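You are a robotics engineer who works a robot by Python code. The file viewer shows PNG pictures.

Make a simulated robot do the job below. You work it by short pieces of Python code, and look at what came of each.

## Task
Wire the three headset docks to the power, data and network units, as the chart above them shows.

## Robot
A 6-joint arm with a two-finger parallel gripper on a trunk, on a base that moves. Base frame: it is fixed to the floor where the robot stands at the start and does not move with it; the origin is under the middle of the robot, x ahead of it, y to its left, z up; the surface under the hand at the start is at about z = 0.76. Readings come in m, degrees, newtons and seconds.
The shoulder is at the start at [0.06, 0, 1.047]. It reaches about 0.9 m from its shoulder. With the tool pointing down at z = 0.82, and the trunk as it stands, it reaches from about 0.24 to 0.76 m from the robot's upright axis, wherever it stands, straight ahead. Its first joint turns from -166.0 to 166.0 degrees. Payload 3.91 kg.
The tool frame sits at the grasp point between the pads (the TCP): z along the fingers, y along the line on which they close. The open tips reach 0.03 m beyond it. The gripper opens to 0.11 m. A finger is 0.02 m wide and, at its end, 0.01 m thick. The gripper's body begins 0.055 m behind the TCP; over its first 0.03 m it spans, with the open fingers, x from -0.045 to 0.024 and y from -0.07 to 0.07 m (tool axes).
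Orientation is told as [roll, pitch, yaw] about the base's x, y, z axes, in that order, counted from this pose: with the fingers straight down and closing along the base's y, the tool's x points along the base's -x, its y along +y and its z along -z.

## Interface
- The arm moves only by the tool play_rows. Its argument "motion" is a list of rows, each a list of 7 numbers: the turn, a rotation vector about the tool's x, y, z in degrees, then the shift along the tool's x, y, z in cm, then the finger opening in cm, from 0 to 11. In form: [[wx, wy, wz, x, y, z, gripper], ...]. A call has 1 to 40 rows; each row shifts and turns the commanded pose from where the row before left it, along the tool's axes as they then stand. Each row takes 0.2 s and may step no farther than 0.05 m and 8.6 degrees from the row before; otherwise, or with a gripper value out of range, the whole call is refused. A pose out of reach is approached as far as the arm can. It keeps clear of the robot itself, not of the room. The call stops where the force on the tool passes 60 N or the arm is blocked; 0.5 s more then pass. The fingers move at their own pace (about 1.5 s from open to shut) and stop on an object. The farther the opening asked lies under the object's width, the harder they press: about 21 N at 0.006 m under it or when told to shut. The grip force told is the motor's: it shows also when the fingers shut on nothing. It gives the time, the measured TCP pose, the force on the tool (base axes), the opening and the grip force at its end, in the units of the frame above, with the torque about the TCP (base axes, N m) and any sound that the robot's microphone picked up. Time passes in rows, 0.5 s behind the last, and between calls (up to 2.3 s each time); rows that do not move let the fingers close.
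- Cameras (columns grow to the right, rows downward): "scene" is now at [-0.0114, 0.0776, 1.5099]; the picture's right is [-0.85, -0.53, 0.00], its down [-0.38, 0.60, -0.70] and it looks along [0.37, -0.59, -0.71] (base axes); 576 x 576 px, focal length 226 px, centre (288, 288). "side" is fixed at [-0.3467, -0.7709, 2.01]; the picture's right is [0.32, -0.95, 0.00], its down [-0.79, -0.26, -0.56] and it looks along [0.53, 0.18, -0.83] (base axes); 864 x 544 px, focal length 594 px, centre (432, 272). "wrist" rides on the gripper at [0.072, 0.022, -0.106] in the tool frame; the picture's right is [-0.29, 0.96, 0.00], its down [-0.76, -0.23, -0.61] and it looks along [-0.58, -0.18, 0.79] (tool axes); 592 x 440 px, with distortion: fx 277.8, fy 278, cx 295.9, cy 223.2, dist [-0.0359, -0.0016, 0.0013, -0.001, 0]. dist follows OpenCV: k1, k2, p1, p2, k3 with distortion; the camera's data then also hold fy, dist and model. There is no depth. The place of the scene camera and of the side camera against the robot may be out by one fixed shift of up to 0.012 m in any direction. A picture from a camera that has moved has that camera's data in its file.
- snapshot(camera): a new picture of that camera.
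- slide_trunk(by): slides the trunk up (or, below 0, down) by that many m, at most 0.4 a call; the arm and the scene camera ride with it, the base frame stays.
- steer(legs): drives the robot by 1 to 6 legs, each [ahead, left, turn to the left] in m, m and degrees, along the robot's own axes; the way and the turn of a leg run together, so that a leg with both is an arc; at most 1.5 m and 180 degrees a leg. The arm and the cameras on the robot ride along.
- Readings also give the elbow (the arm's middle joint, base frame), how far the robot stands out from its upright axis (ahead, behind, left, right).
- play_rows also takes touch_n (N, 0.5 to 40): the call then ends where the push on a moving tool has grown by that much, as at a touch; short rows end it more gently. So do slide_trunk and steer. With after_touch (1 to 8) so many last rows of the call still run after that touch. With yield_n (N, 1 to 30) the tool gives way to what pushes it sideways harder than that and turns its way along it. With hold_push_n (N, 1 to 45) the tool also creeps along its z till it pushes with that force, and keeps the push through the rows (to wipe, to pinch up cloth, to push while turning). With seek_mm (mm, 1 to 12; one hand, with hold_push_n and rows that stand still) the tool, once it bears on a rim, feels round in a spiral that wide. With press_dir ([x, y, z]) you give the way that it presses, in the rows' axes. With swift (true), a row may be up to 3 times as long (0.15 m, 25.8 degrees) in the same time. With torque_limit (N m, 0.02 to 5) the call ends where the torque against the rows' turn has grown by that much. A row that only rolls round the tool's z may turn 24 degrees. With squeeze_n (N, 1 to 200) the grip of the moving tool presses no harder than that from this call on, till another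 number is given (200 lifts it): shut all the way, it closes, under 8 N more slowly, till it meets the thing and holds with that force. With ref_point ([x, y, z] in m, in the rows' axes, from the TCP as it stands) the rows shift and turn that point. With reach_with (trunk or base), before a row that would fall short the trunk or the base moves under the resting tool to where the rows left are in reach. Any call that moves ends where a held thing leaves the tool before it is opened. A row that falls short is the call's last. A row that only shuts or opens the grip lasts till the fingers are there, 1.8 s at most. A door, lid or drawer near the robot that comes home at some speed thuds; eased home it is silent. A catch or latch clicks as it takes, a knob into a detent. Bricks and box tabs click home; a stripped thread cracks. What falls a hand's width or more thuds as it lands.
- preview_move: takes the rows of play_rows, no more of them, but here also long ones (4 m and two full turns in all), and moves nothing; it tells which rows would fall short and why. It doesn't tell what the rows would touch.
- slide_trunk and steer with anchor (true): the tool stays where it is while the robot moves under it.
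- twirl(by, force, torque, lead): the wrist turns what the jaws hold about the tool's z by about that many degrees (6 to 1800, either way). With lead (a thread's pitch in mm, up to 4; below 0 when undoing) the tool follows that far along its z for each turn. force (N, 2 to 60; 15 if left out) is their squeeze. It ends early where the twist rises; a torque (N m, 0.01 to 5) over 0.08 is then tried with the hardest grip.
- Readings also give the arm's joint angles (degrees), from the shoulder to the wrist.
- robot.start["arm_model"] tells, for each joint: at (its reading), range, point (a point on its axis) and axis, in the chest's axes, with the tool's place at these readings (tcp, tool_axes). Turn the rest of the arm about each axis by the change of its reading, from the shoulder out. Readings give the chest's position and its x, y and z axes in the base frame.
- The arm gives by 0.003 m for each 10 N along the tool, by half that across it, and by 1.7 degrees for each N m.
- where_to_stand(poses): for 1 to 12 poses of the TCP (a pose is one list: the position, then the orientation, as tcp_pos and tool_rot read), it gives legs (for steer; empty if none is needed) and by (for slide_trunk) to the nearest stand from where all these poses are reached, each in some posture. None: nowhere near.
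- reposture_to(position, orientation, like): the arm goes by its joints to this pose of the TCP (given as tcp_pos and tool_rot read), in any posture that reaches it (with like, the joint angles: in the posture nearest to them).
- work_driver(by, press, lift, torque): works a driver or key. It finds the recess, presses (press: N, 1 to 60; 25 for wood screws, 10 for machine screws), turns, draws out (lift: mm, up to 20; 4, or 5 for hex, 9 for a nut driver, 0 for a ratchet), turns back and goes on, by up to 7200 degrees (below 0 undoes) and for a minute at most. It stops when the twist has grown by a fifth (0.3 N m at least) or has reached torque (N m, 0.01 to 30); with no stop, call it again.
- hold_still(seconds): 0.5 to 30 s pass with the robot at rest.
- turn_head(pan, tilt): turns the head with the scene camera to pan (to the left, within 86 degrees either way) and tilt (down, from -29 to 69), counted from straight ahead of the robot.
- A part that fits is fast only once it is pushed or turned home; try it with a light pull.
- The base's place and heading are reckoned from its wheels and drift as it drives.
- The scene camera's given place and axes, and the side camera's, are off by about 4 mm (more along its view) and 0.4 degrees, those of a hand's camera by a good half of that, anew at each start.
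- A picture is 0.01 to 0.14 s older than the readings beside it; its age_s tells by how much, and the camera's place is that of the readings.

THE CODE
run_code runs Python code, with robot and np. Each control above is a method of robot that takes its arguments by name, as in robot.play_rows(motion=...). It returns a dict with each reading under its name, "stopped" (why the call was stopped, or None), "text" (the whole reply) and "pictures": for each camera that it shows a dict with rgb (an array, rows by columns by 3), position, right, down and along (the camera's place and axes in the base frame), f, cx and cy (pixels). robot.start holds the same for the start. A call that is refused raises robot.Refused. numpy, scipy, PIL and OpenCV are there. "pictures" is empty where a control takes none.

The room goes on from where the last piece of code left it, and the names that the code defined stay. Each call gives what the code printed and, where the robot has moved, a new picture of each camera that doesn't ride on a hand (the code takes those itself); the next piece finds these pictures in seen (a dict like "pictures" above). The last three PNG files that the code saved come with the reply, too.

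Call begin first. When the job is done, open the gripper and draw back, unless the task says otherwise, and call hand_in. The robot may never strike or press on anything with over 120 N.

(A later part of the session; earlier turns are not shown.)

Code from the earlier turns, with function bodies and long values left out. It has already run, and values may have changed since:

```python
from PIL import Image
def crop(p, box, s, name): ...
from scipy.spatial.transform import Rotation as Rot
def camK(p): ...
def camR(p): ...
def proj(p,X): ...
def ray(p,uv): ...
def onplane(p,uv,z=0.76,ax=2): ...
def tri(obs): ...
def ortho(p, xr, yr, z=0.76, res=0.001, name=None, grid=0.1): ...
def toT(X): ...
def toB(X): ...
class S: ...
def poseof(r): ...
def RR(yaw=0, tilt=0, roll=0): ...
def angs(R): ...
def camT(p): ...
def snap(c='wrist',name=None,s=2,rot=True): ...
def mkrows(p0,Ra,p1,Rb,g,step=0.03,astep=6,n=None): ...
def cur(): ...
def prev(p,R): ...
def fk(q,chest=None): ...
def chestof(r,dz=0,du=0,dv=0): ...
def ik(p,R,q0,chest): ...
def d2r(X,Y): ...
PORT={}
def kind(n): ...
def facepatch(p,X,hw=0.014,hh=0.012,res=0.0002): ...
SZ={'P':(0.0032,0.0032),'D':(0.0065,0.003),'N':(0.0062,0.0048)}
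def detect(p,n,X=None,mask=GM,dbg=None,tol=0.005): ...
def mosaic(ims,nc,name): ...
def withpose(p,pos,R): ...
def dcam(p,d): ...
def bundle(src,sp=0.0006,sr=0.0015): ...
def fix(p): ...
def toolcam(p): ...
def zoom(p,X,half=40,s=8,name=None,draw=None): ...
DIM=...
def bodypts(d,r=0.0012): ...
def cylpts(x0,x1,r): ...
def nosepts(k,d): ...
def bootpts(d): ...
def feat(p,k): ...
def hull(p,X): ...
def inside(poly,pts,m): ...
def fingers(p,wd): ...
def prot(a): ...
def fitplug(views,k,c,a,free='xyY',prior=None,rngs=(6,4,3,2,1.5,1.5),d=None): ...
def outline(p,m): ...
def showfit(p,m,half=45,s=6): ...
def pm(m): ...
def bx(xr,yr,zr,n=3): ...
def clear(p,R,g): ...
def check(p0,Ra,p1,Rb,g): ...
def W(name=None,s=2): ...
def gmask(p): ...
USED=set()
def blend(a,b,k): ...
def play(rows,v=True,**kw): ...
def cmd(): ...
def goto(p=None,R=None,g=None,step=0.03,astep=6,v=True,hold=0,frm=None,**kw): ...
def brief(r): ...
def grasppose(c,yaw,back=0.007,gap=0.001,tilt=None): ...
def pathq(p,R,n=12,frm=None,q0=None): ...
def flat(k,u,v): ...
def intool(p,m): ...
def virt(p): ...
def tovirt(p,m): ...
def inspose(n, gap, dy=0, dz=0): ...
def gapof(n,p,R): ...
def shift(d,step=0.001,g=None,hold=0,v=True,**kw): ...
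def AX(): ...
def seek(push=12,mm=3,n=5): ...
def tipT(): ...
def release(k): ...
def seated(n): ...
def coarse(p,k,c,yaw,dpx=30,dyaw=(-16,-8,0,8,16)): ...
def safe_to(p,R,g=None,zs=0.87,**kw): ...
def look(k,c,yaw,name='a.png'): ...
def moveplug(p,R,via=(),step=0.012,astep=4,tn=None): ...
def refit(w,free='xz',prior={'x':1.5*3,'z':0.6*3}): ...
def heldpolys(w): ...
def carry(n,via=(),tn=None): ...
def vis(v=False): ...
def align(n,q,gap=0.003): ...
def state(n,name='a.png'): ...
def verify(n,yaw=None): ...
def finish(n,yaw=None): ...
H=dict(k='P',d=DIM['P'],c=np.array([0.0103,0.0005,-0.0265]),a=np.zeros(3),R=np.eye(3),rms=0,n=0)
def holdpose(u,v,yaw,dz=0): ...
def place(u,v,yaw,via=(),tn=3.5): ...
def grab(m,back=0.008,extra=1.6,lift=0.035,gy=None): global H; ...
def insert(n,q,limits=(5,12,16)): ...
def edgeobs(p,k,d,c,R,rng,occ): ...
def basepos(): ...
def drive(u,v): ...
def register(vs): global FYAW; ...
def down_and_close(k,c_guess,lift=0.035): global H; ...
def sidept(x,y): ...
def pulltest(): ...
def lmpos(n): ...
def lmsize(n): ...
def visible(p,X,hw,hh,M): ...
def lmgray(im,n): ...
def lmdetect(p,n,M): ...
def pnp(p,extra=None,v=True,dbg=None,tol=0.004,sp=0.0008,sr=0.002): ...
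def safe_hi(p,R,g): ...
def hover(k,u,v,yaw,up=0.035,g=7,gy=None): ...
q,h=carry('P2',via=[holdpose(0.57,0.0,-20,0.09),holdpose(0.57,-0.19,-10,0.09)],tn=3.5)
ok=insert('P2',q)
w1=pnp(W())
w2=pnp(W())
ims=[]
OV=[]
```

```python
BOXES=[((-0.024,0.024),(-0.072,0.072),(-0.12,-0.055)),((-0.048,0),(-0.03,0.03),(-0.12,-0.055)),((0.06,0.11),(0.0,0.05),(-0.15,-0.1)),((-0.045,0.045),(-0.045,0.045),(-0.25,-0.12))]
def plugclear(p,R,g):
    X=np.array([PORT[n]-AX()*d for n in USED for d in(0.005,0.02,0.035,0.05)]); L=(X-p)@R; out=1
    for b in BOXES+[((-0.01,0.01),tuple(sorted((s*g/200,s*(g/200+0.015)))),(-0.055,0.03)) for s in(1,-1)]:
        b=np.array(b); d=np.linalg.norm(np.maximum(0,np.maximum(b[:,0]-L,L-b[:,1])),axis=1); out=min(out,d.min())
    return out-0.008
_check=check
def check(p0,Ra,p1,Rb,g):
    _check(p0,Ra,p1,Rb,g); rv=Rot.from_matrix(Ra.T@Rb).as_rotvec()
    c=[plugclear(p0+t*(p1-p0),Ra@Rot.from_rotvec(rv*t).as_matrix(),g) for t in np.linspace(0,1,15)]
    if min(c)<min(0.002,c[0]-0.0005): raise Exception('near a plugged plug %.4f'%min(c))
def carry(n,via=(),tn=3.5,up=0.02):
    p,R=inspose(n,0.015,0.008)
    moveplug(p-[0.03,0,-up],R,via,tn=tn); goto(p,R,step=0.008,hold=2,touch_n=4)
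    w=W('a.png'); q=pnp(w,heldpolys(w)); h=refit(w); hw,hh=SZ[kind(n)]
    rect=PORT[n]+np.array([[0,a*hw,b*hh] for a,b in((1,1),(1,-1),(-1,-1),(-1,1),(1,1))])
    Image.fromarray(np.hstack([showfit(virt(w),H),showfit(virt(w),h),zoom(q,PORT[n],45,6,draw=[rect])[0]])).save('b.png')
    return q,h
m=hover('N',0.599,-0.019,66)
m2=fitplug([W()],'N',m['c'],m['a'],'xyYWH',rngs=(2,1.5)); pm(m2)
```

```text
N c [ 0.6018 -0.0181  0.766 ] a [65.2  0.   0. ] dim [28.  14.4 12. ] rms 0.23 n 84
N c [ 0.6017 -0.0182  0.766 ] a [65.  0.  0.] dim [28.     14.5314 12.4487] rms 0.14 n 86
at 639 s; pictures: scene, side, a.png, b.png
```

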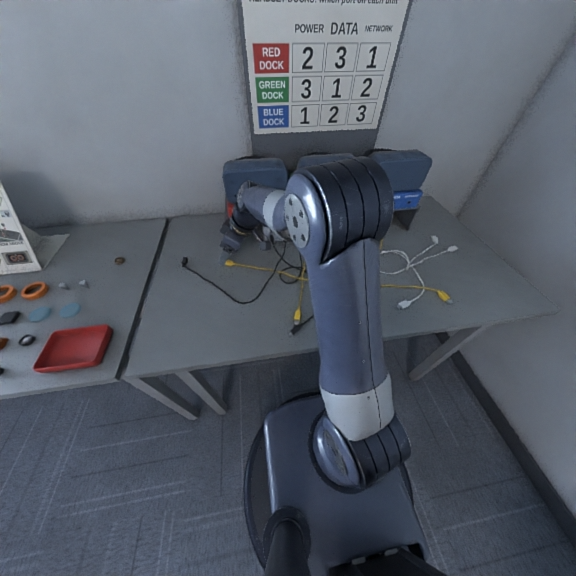

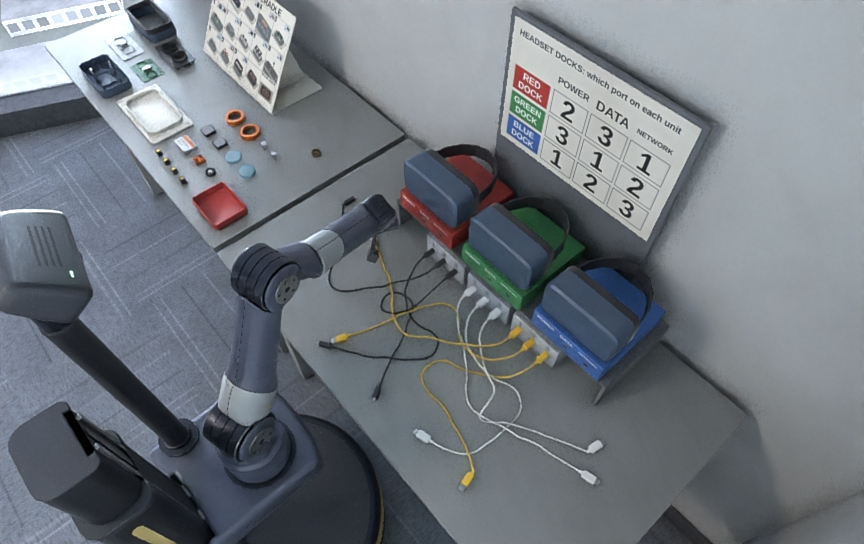

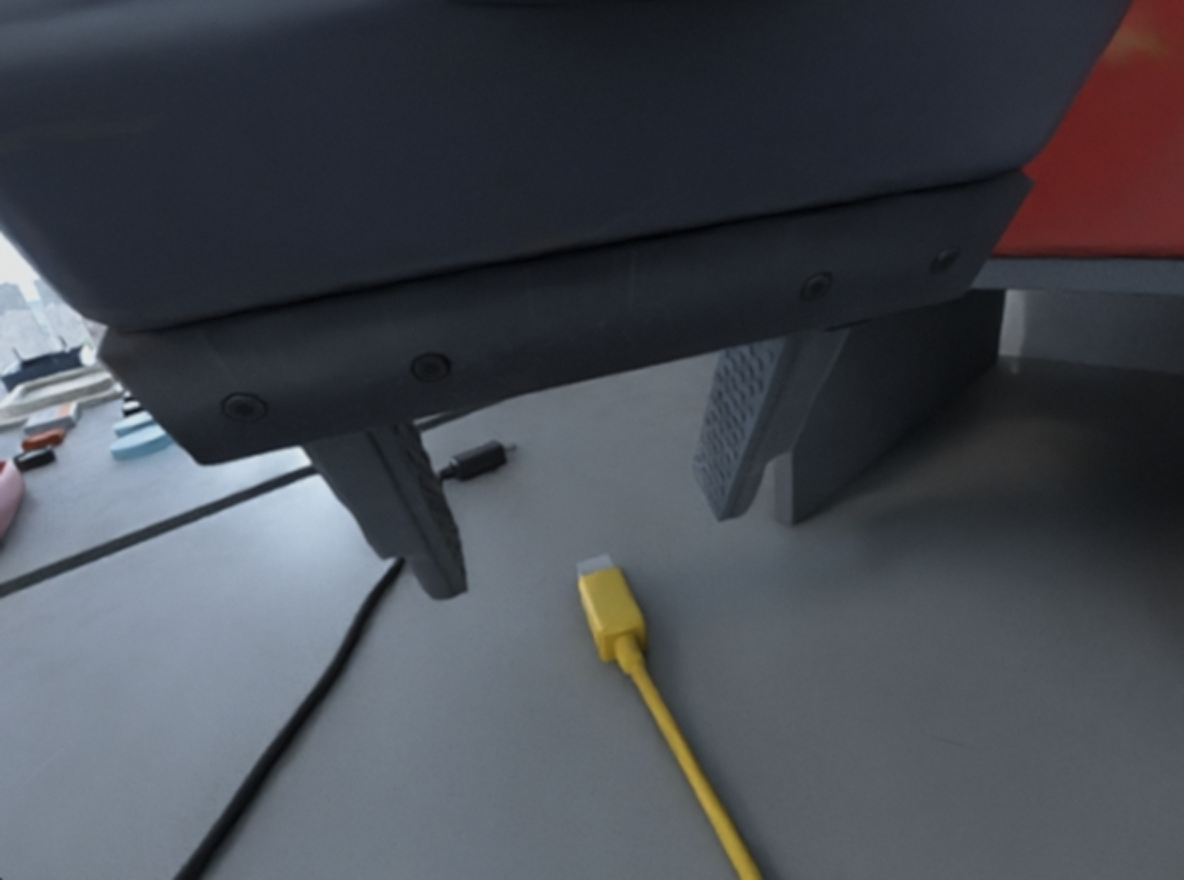

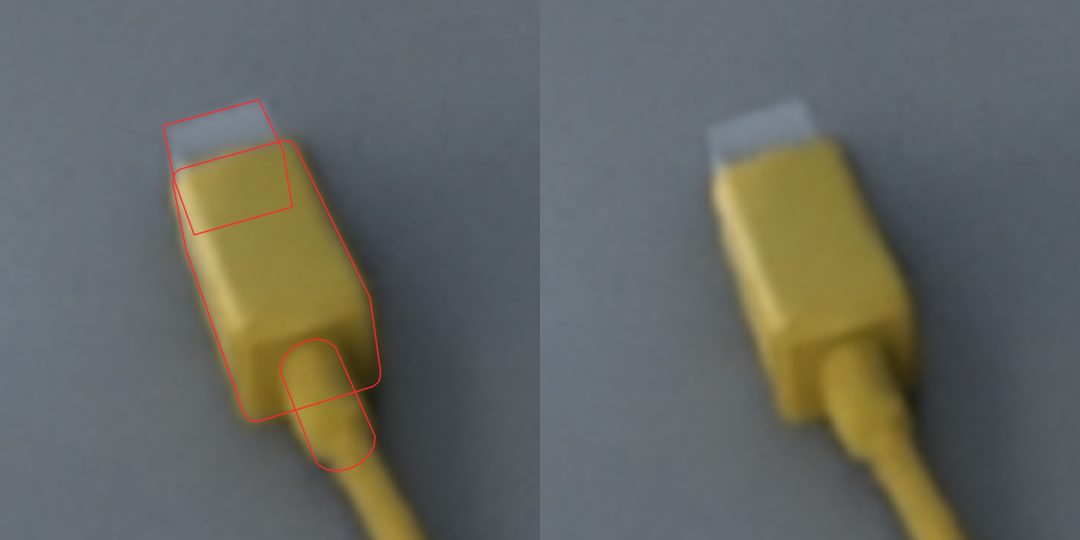

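```python
DIM['N'].update(H=0.0124)
grab(m)
q,h=carry('rN',via=[holdpose(0.55,-0.08,45,0.07),holdpose(0.55,-0.16,15,0.14)])
```

```text
p=[ 0.5966 -0.0305  0.7913] ang=[65.1 30.   0.2] F=[ 0.4 -0.1  0. ] w=0.0305 gf=0.0 | stopped in row 10: the force on the tool changed by as much as was asked; the commanded pose now lies on the row's line, as far along as the tool got
N c [ 0.0138  0.0004 -0.0253] a [0.4 0.  0. ] dim [28.  14.4 12.4] rms 0.26 n 88
p=[ 0.596  -0.0305  0.7914] ang=[65.1 30.   0.2] F=[-0.4 -0.2 -1.1] w=0.0141 gf=21.0 | mean force: [-0.05, 0.01, 0.11]
inhand [-0.4  0.   0.3] N c [ 0.0134  0.0005 -0.025 ] a [0. 0. 0.] dim [28.  14.4 12.4] rms 0.27 n 19
z 0.7911
p=[ 0.6269 -0.1863  0.9083] ang=[ 0.4 30.1  0.1] F=[-0.3 -0.5  0.6] w=0.0141 gf=20.9 | mean force: [0.27, 0.12, 0.0]
pnp rP rD gP gD gN #P1 #P3 #D1 #D2 #D3 #N1 #gN d [ 0.1  0.1 -0.3] [-0.11  0.03  0.  ] res [0.  0.2 0.2 0.7 0.2 0.1 0.1 0.2 0.2 0.2 0.4 0.3]
inhand [-1.3  0.   0.9] N c [ 0.0126  0.0005 -0.0244] a [0. 0. 0.] dim [28.  14.4 12.4] rms 0.31 n 18
at 660 s; pictures: scene, side, c.png, a.png, b.png
```

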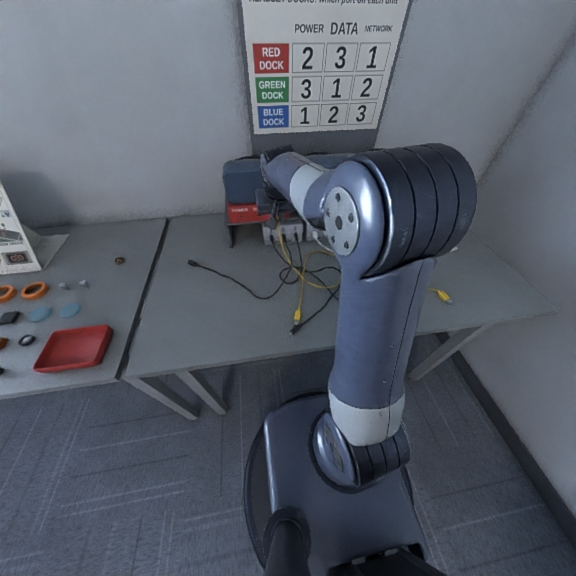

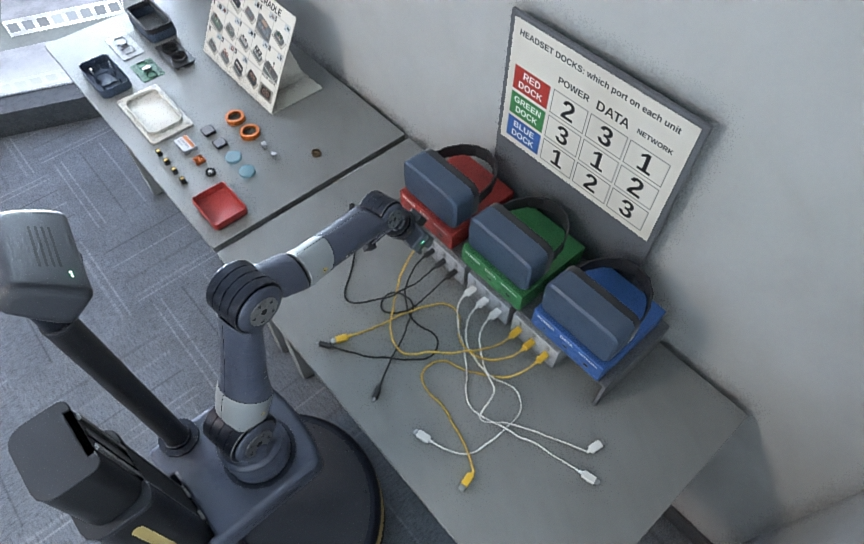

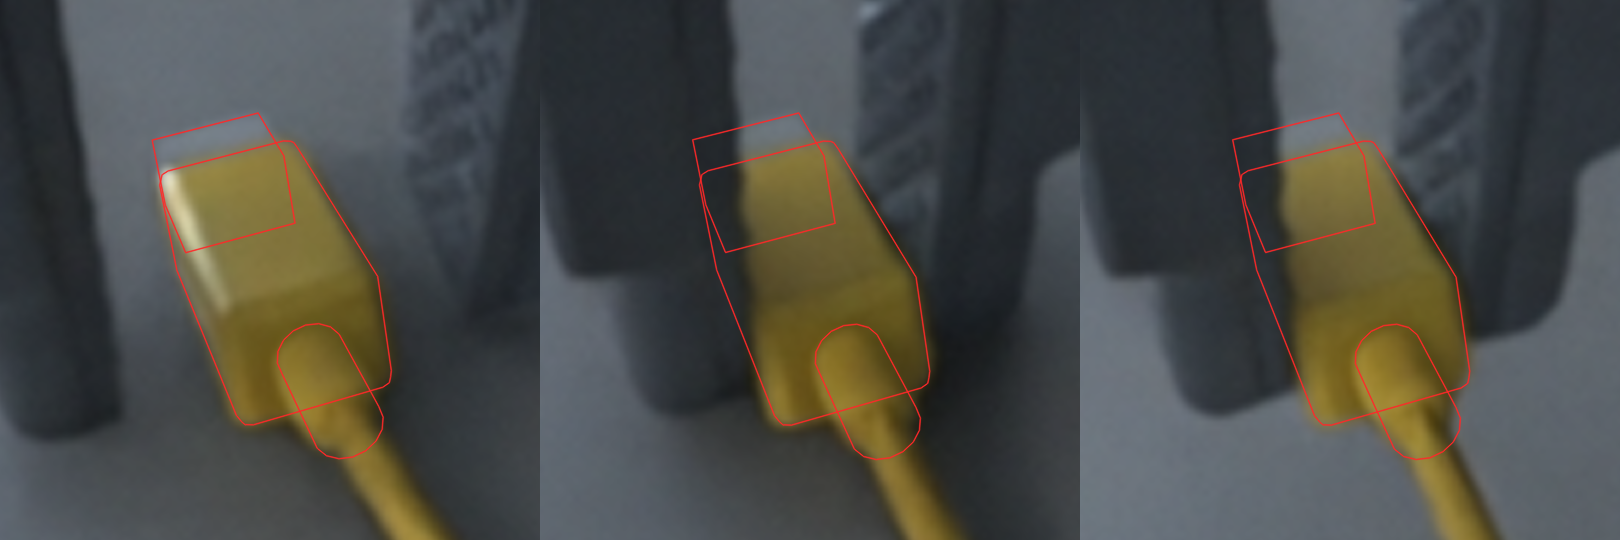

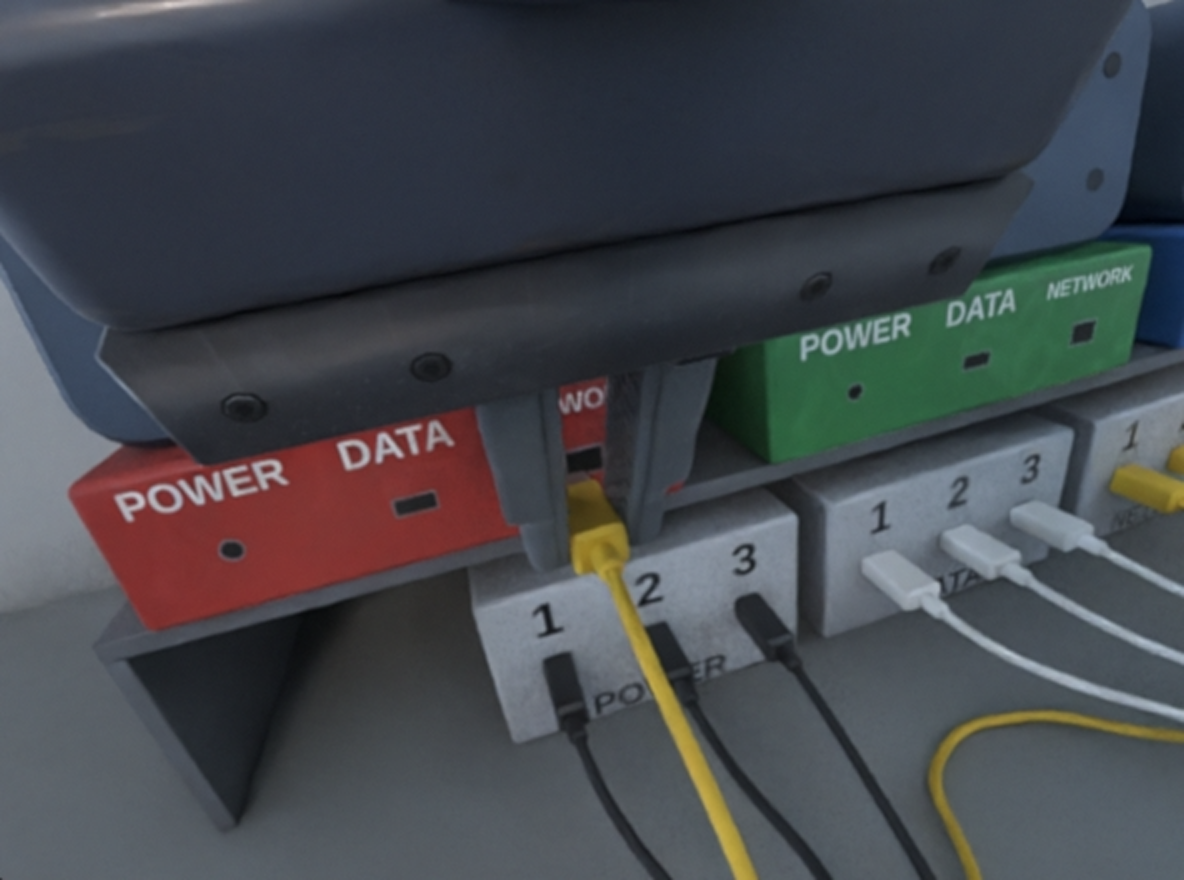

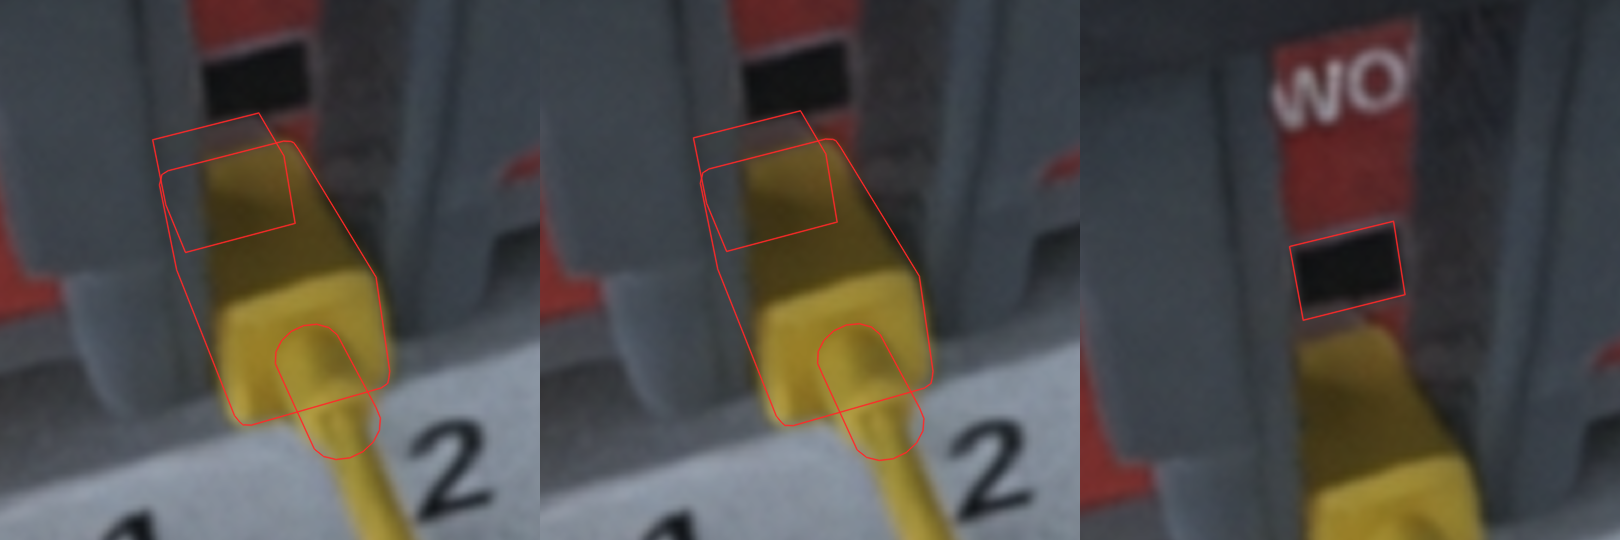

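```python
H['c']=np.array([0.0134,0.0005,-0.0251])
ok=insert('rN',q); print(ok)
if ok: finish('rN')
```

```text
align [-3.3  0.3 -1.1] [-0.1 29.7 -0. ] 13
align [-3.5  0.3  0.2] [-0.  30.1 -0.1] 13
p=[ 0.6473 -0.1949  0.9092] ang=[ 0.  29.7 -0.2] F=[-2.1  1.3 -2.2] w=0.0141 gf=21.0 | stopped in row 14: the force on the tool changed by as much as was asked; the commanded pose now lies on the row's line, as far along as the tool got
tip in port [ 5.3 -0.4  0.2] [ 0.2 29.8 -0.1]
p=[ 0.6534 -0.1951  0.9094] ang=[ 0.1 29.5 -0.2] F=[-3.7 -0.8 -0.5] w=0.0141 gf=21.5 | heard: snap | stopped in row 16: the force on the tool changed by as much as was asked; the commanded pose now lies on the row's line, as far along as the tool got
tip in port [11.4 -0.4  0.2] [ 0.1 29.4 -0.3]
tip in port [11.4 -0.4  0.2] [ 0.1 29.4 -0.3]
True
p=[ 0.6532 -0.1954  0.9092] ang=[ 0.2 29.8  0.2] F=[-1.8  0.6 -1.2] w=0.0141 gf=21.4 | stopped in row 2: the force on the tool changed by as much as was asked; the commanded pose now lies on the row's line, as far along as the tool got
p=[ 0.6531 -0.1954  0.9091] ang=[ 0.1 30.1  0.2] F=[ 1.5  0.8 -1. ] w=0.0141 gf=21.0 | stopped in row 6: the force on the tool changed by as much as was asked; the commanded pose now lies on the row's line, as far along as the tool got
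pull: stopped True moved mm [-0.1  0.  -0.2] F [ 1.5  0.8 -1. ]
p=[ 0.6402 -0.1953  0.9447] ang=[ 0.2 29.9  0.3] F=[-0.6  0.3 -0.1] w=0.0238 gf=0.1
pnp rP gP gD gN #P1 #rN #gP d [-0.4  0.8 -0.4] [-0.05 -0.01  0.05] res [0.  0.2 0.1 0.  0.2 0.1 0.1]
rN off seat mm [0.1 0.  0.8] pitch -0.1 73
at 677 s; pictures: scene, side, a.png, b.png
```

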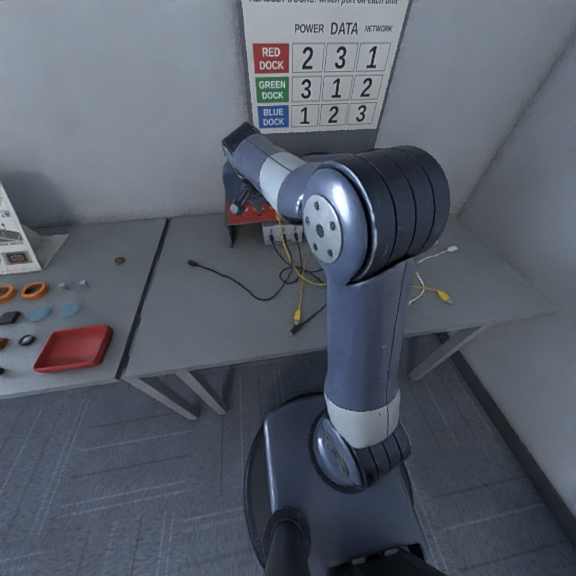

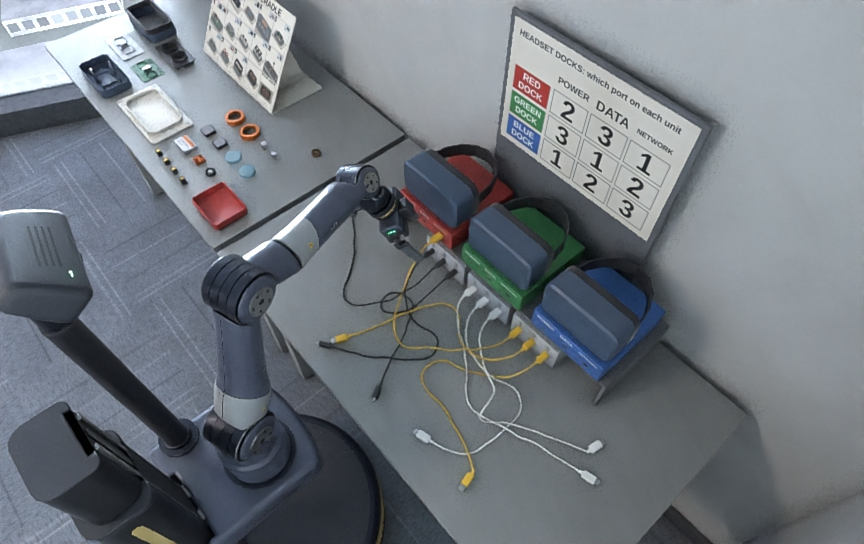

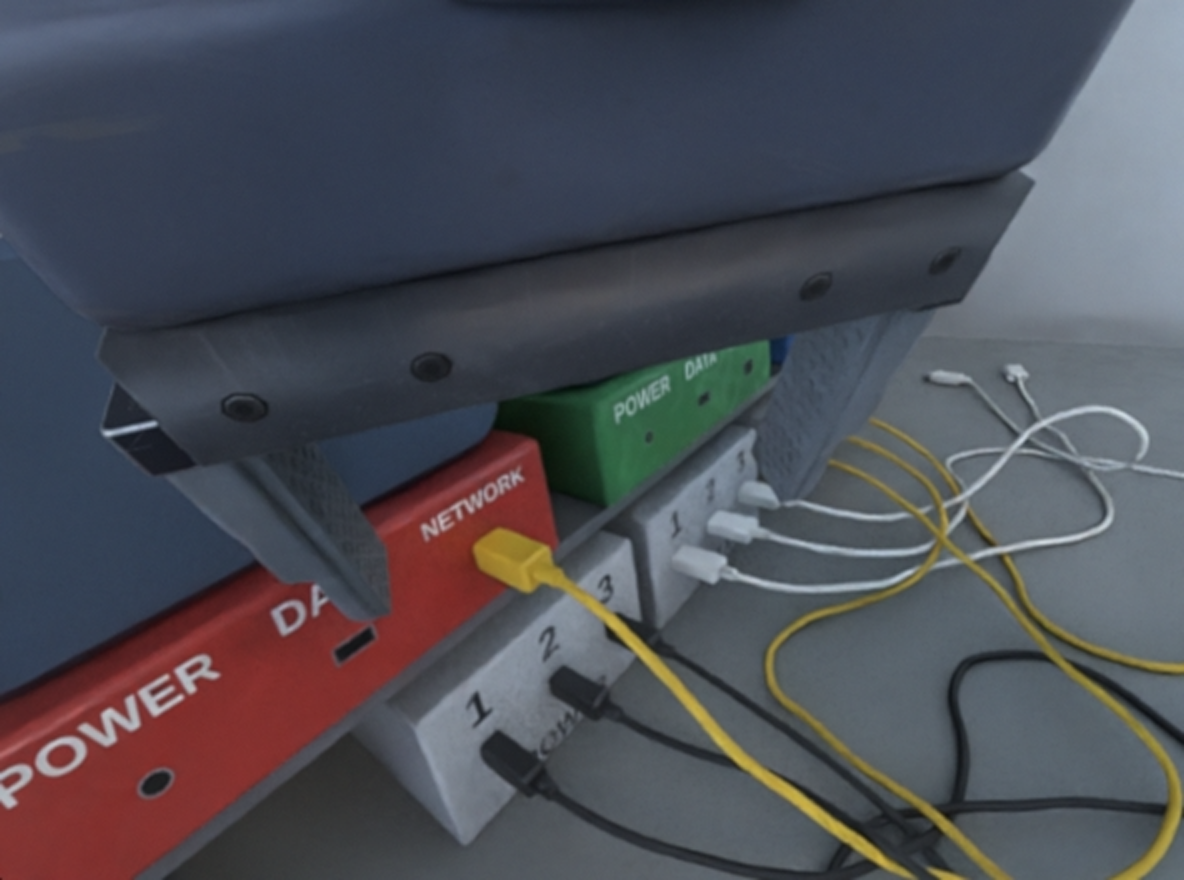

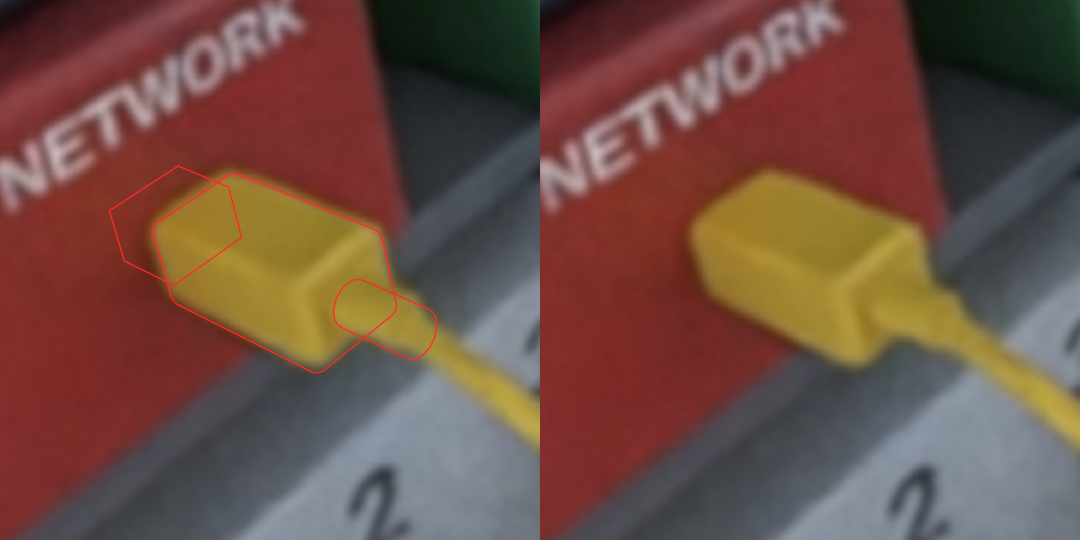

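```python
def hover(k,u,v,yaw,up=0.035,g=7,gy=None):
    c=flat(k,u,v); gp,gR=grasppose(c,yaw if gy is None else gy,0.009); safe_to(gp+[0,0,up],gR,g=g,zs=0.95); play([[0,0,0,0,0,0,g]],v=False)
    w,m=look(k,c,yaw); Image.fromarray(np.hstack([showfit(w,m),zoom(w,m['c'],45,6)[0]])).save('b.png'); return m
sc=snap('scene'); a=onplane(sc,[(191,263),(199,265.5),(229,263.5)],0.765); print(a)
goto([0.55,-0.1,0.97],RR(0,20),v=False); goto([0.52,0.05,0.92],RR(20,20),v=False,hold=1); w=W()
ortho(w,(0.45,0.75),(-0.1,0.25),z=0.765,res=0.0005,name='a.png',grid=0.05)
```

```text
[[ 0.6243  0.1063  0.765 ]
 [ 0.6082  0.0789  0.765 ]
 [ 0.6031 -0.0183  0.765 ]]
at 680 s; pictures: scene, side, a.png
```

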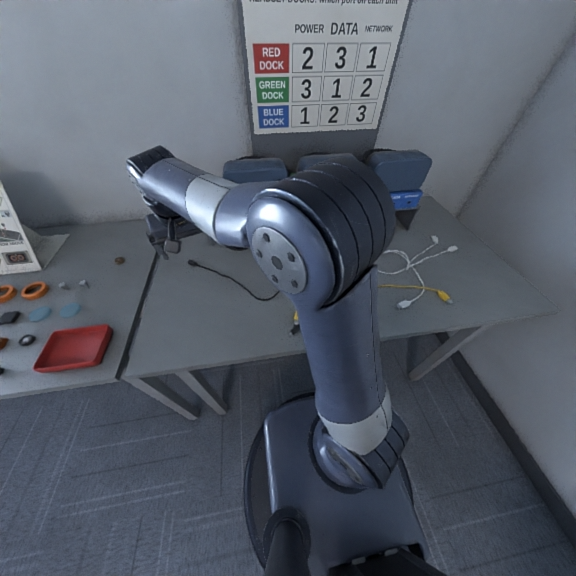

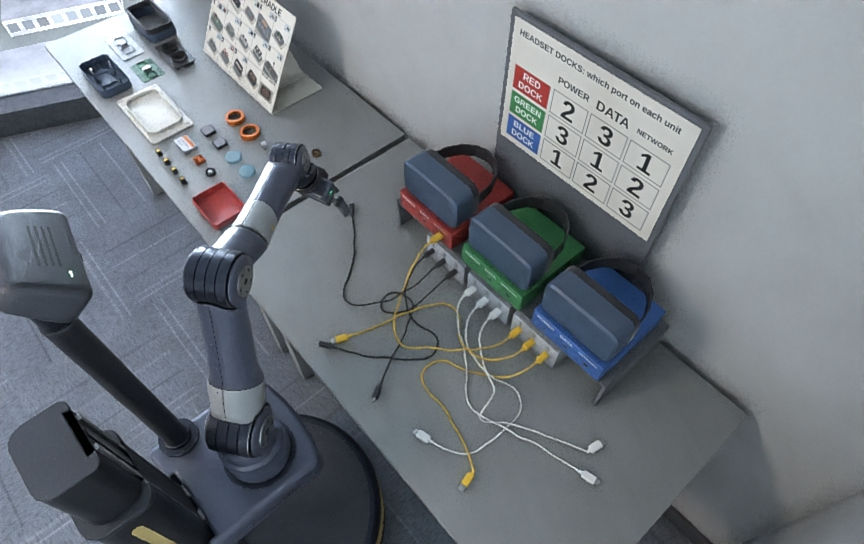

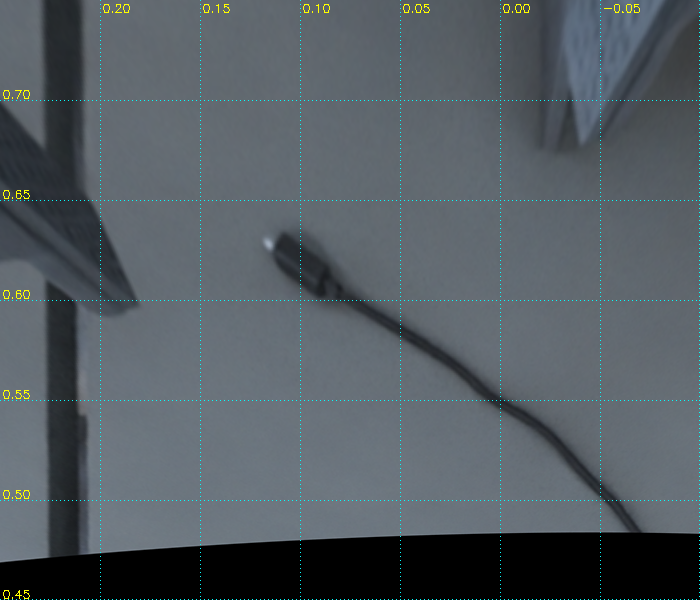

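```python
c=flat('P',0.618,0.10); gp,gR=grasppose(c,55,0.009); goto(gp+[0,0,0.035],gR,g=7,hold=2,v=False); w,m=look('P',c,55)
assert m['rms']<0.7 and m['n']>60
grab(m,back=0.009)
q,h=carry('rP',via=[holdpose(0.57,0.03,35,0.07),holdpose(0.56,-0.05,10,0.14)])
```

```text
P c [0.618  0.0986 0.7655] a [49.1  0.   0. ] dim [28. 11. 11.] rms 0.99 n 75
Traceback (most recent call last):
  File "code72", line 3, in <module>
    assert m['rms']<0.7 and m['n']>60
           ^^^^^^^^^^^^^^^^^^^^^^^^^^
AssertionError
at 682 s; pictures: scene, side, a.png
```

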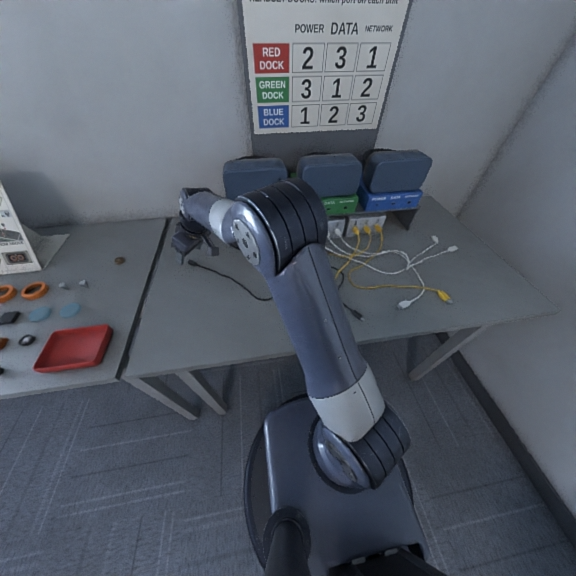

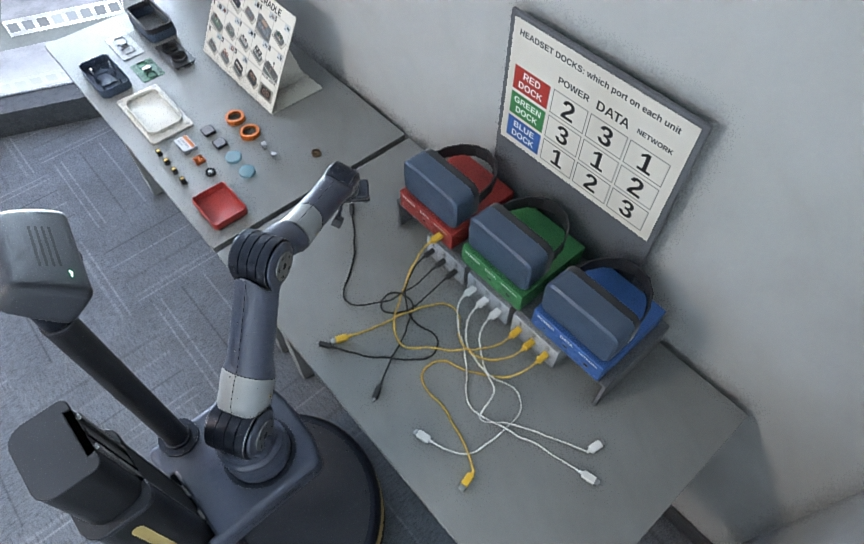

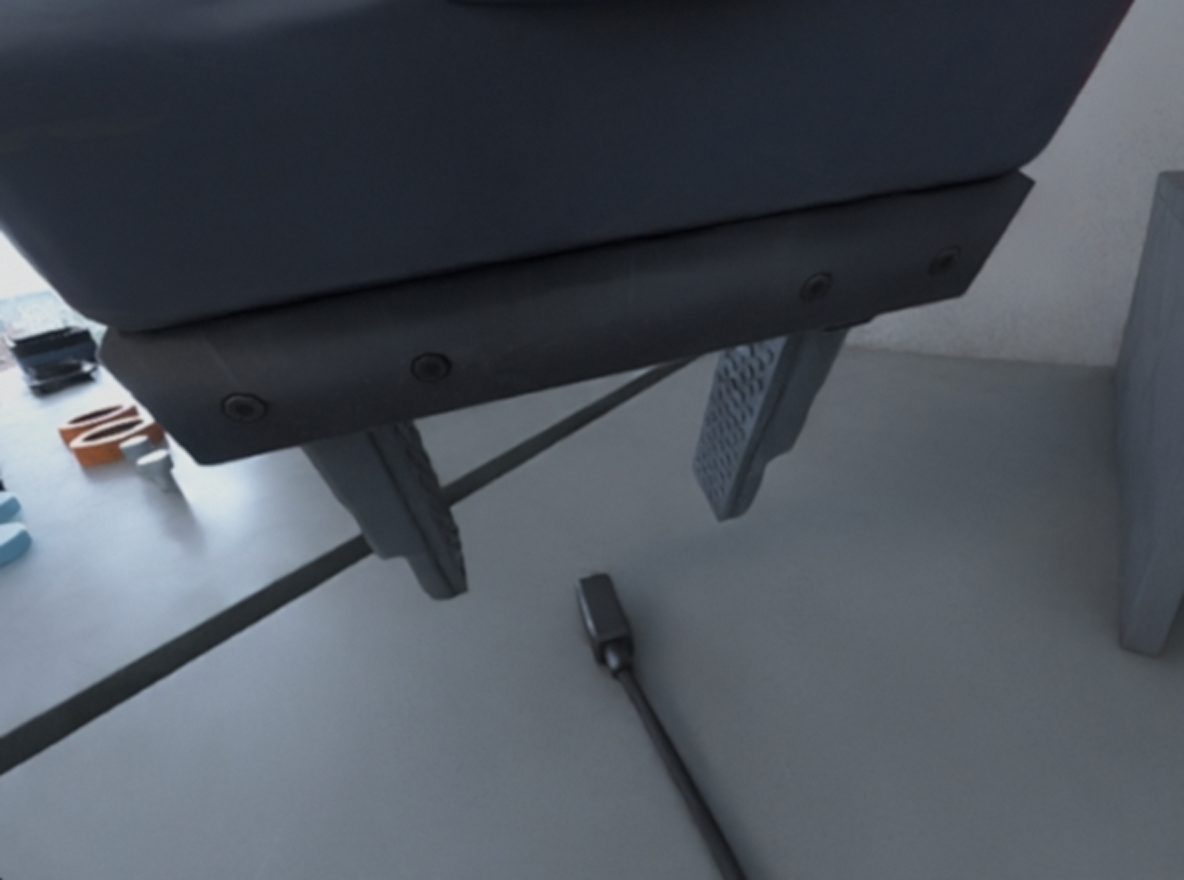

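```python
m2=fitplug([w],'P',flat('P',0.619,0.0995),[54,0,0],'xyY',rngs=(1.5,1.5,1)); pm(m2)
mosaic([showfit(w,m),showfit(w,m2),zoom(w,m['c'],45,6)[0]],3,'b.png')
```

```text
P c [0.6181 0.0986 0.7655] a [49.1  0.   0. ] dim [28. 11. 11.] rms 0.76 n 74
at 682 s; pictures: b.png
```

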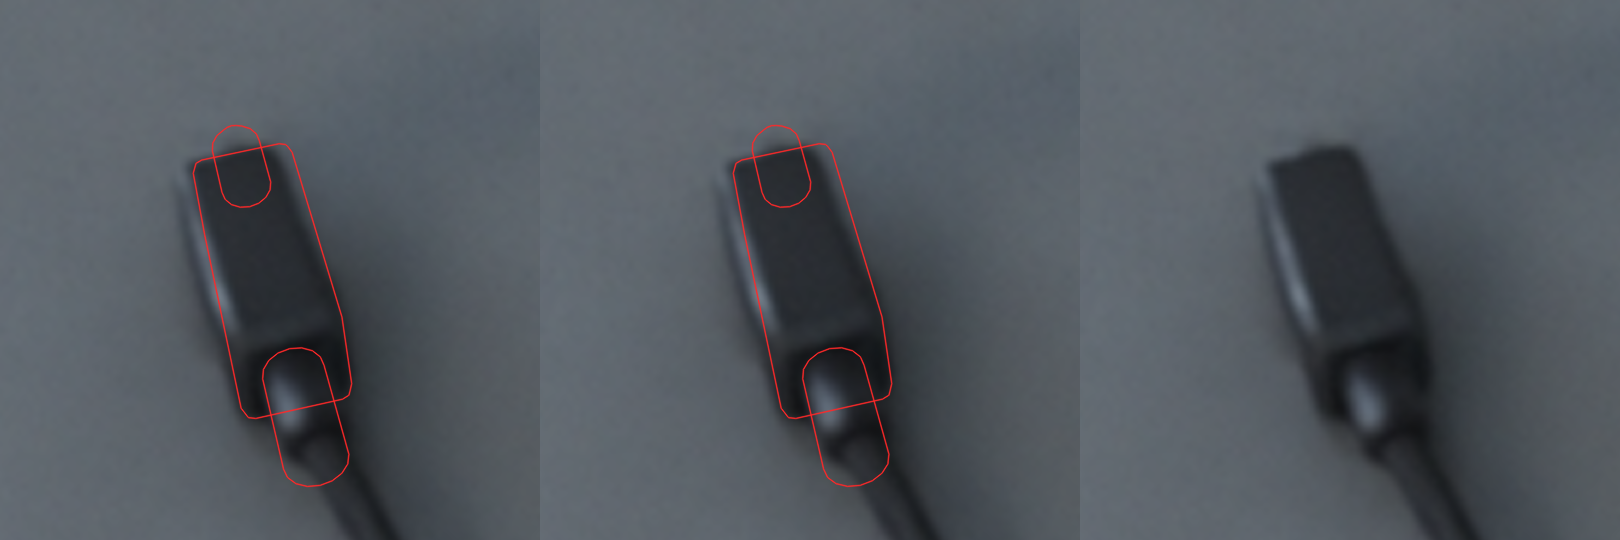

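```python
m['a'][0]=52; m['c']=m['c']+[-0.0007,0.0006,0]; m['R']=prot(m['a'])
grab(m,back=0.009)
q,h=carry('rP',via=[holdpose(0.57,0.03,35,0.07),holdpose(0.56,-0.05,10,0.14)])
```

```text
p=[0.6082 0.0871 0.7898] ang=[52.3 29.9 -0.1] F=[0.8 0.  1. ] w=0.0275 gf=0.4 | stopped in row 9: the force on the tool changed by as much as was asked; the commanded pose now lies on the row's line, as far along as the tool got
P c [ 0.0159 -0.0007 -0.026 ] a [-3.8  0.   0. ] dim [28. 11. 11.] rms 0.87 n 71
p=[0.6087 0.087  0.7899] ang=[51.7 29.9 -0.1] F=[ 0.4  0.  -0.4] w=0.0114 gf=21.4 | mean force: [-0.18, -0.03, 0.34]
inhand [-0.3  0.   0.4] P c [ 0.0156  0.0005 -0.0256] a [0. 0. 0.] dim [28. 11. 11.] rms 0.11 n 7
z 0.7910
p=[ 0.6252 -0.0704  0.909 ] ang=[-0.3 30.2 -0.1] F=[-0.6  0.   0. ] w=0.0114 gf=21.2 | mean force: [-0.19, 0.05, 0.08]
pnp rD gP #P1 #P2 #P3 #D1 #gP d [-0.   0.  -0.4] [-0.13 -0.   -0.03] res [0.1 0.1 0.1 0.  0.1 0.1 0.2]
inhand [ 1.5  0.  -0.8] P c [ 0.0174  0.0005 -0.0268] a [0. 0. 0.] dim [28. 11. 11.] rms 0.21 n 8
at 702 s; pictures: scene, side, c.png, a.png, b.png
```

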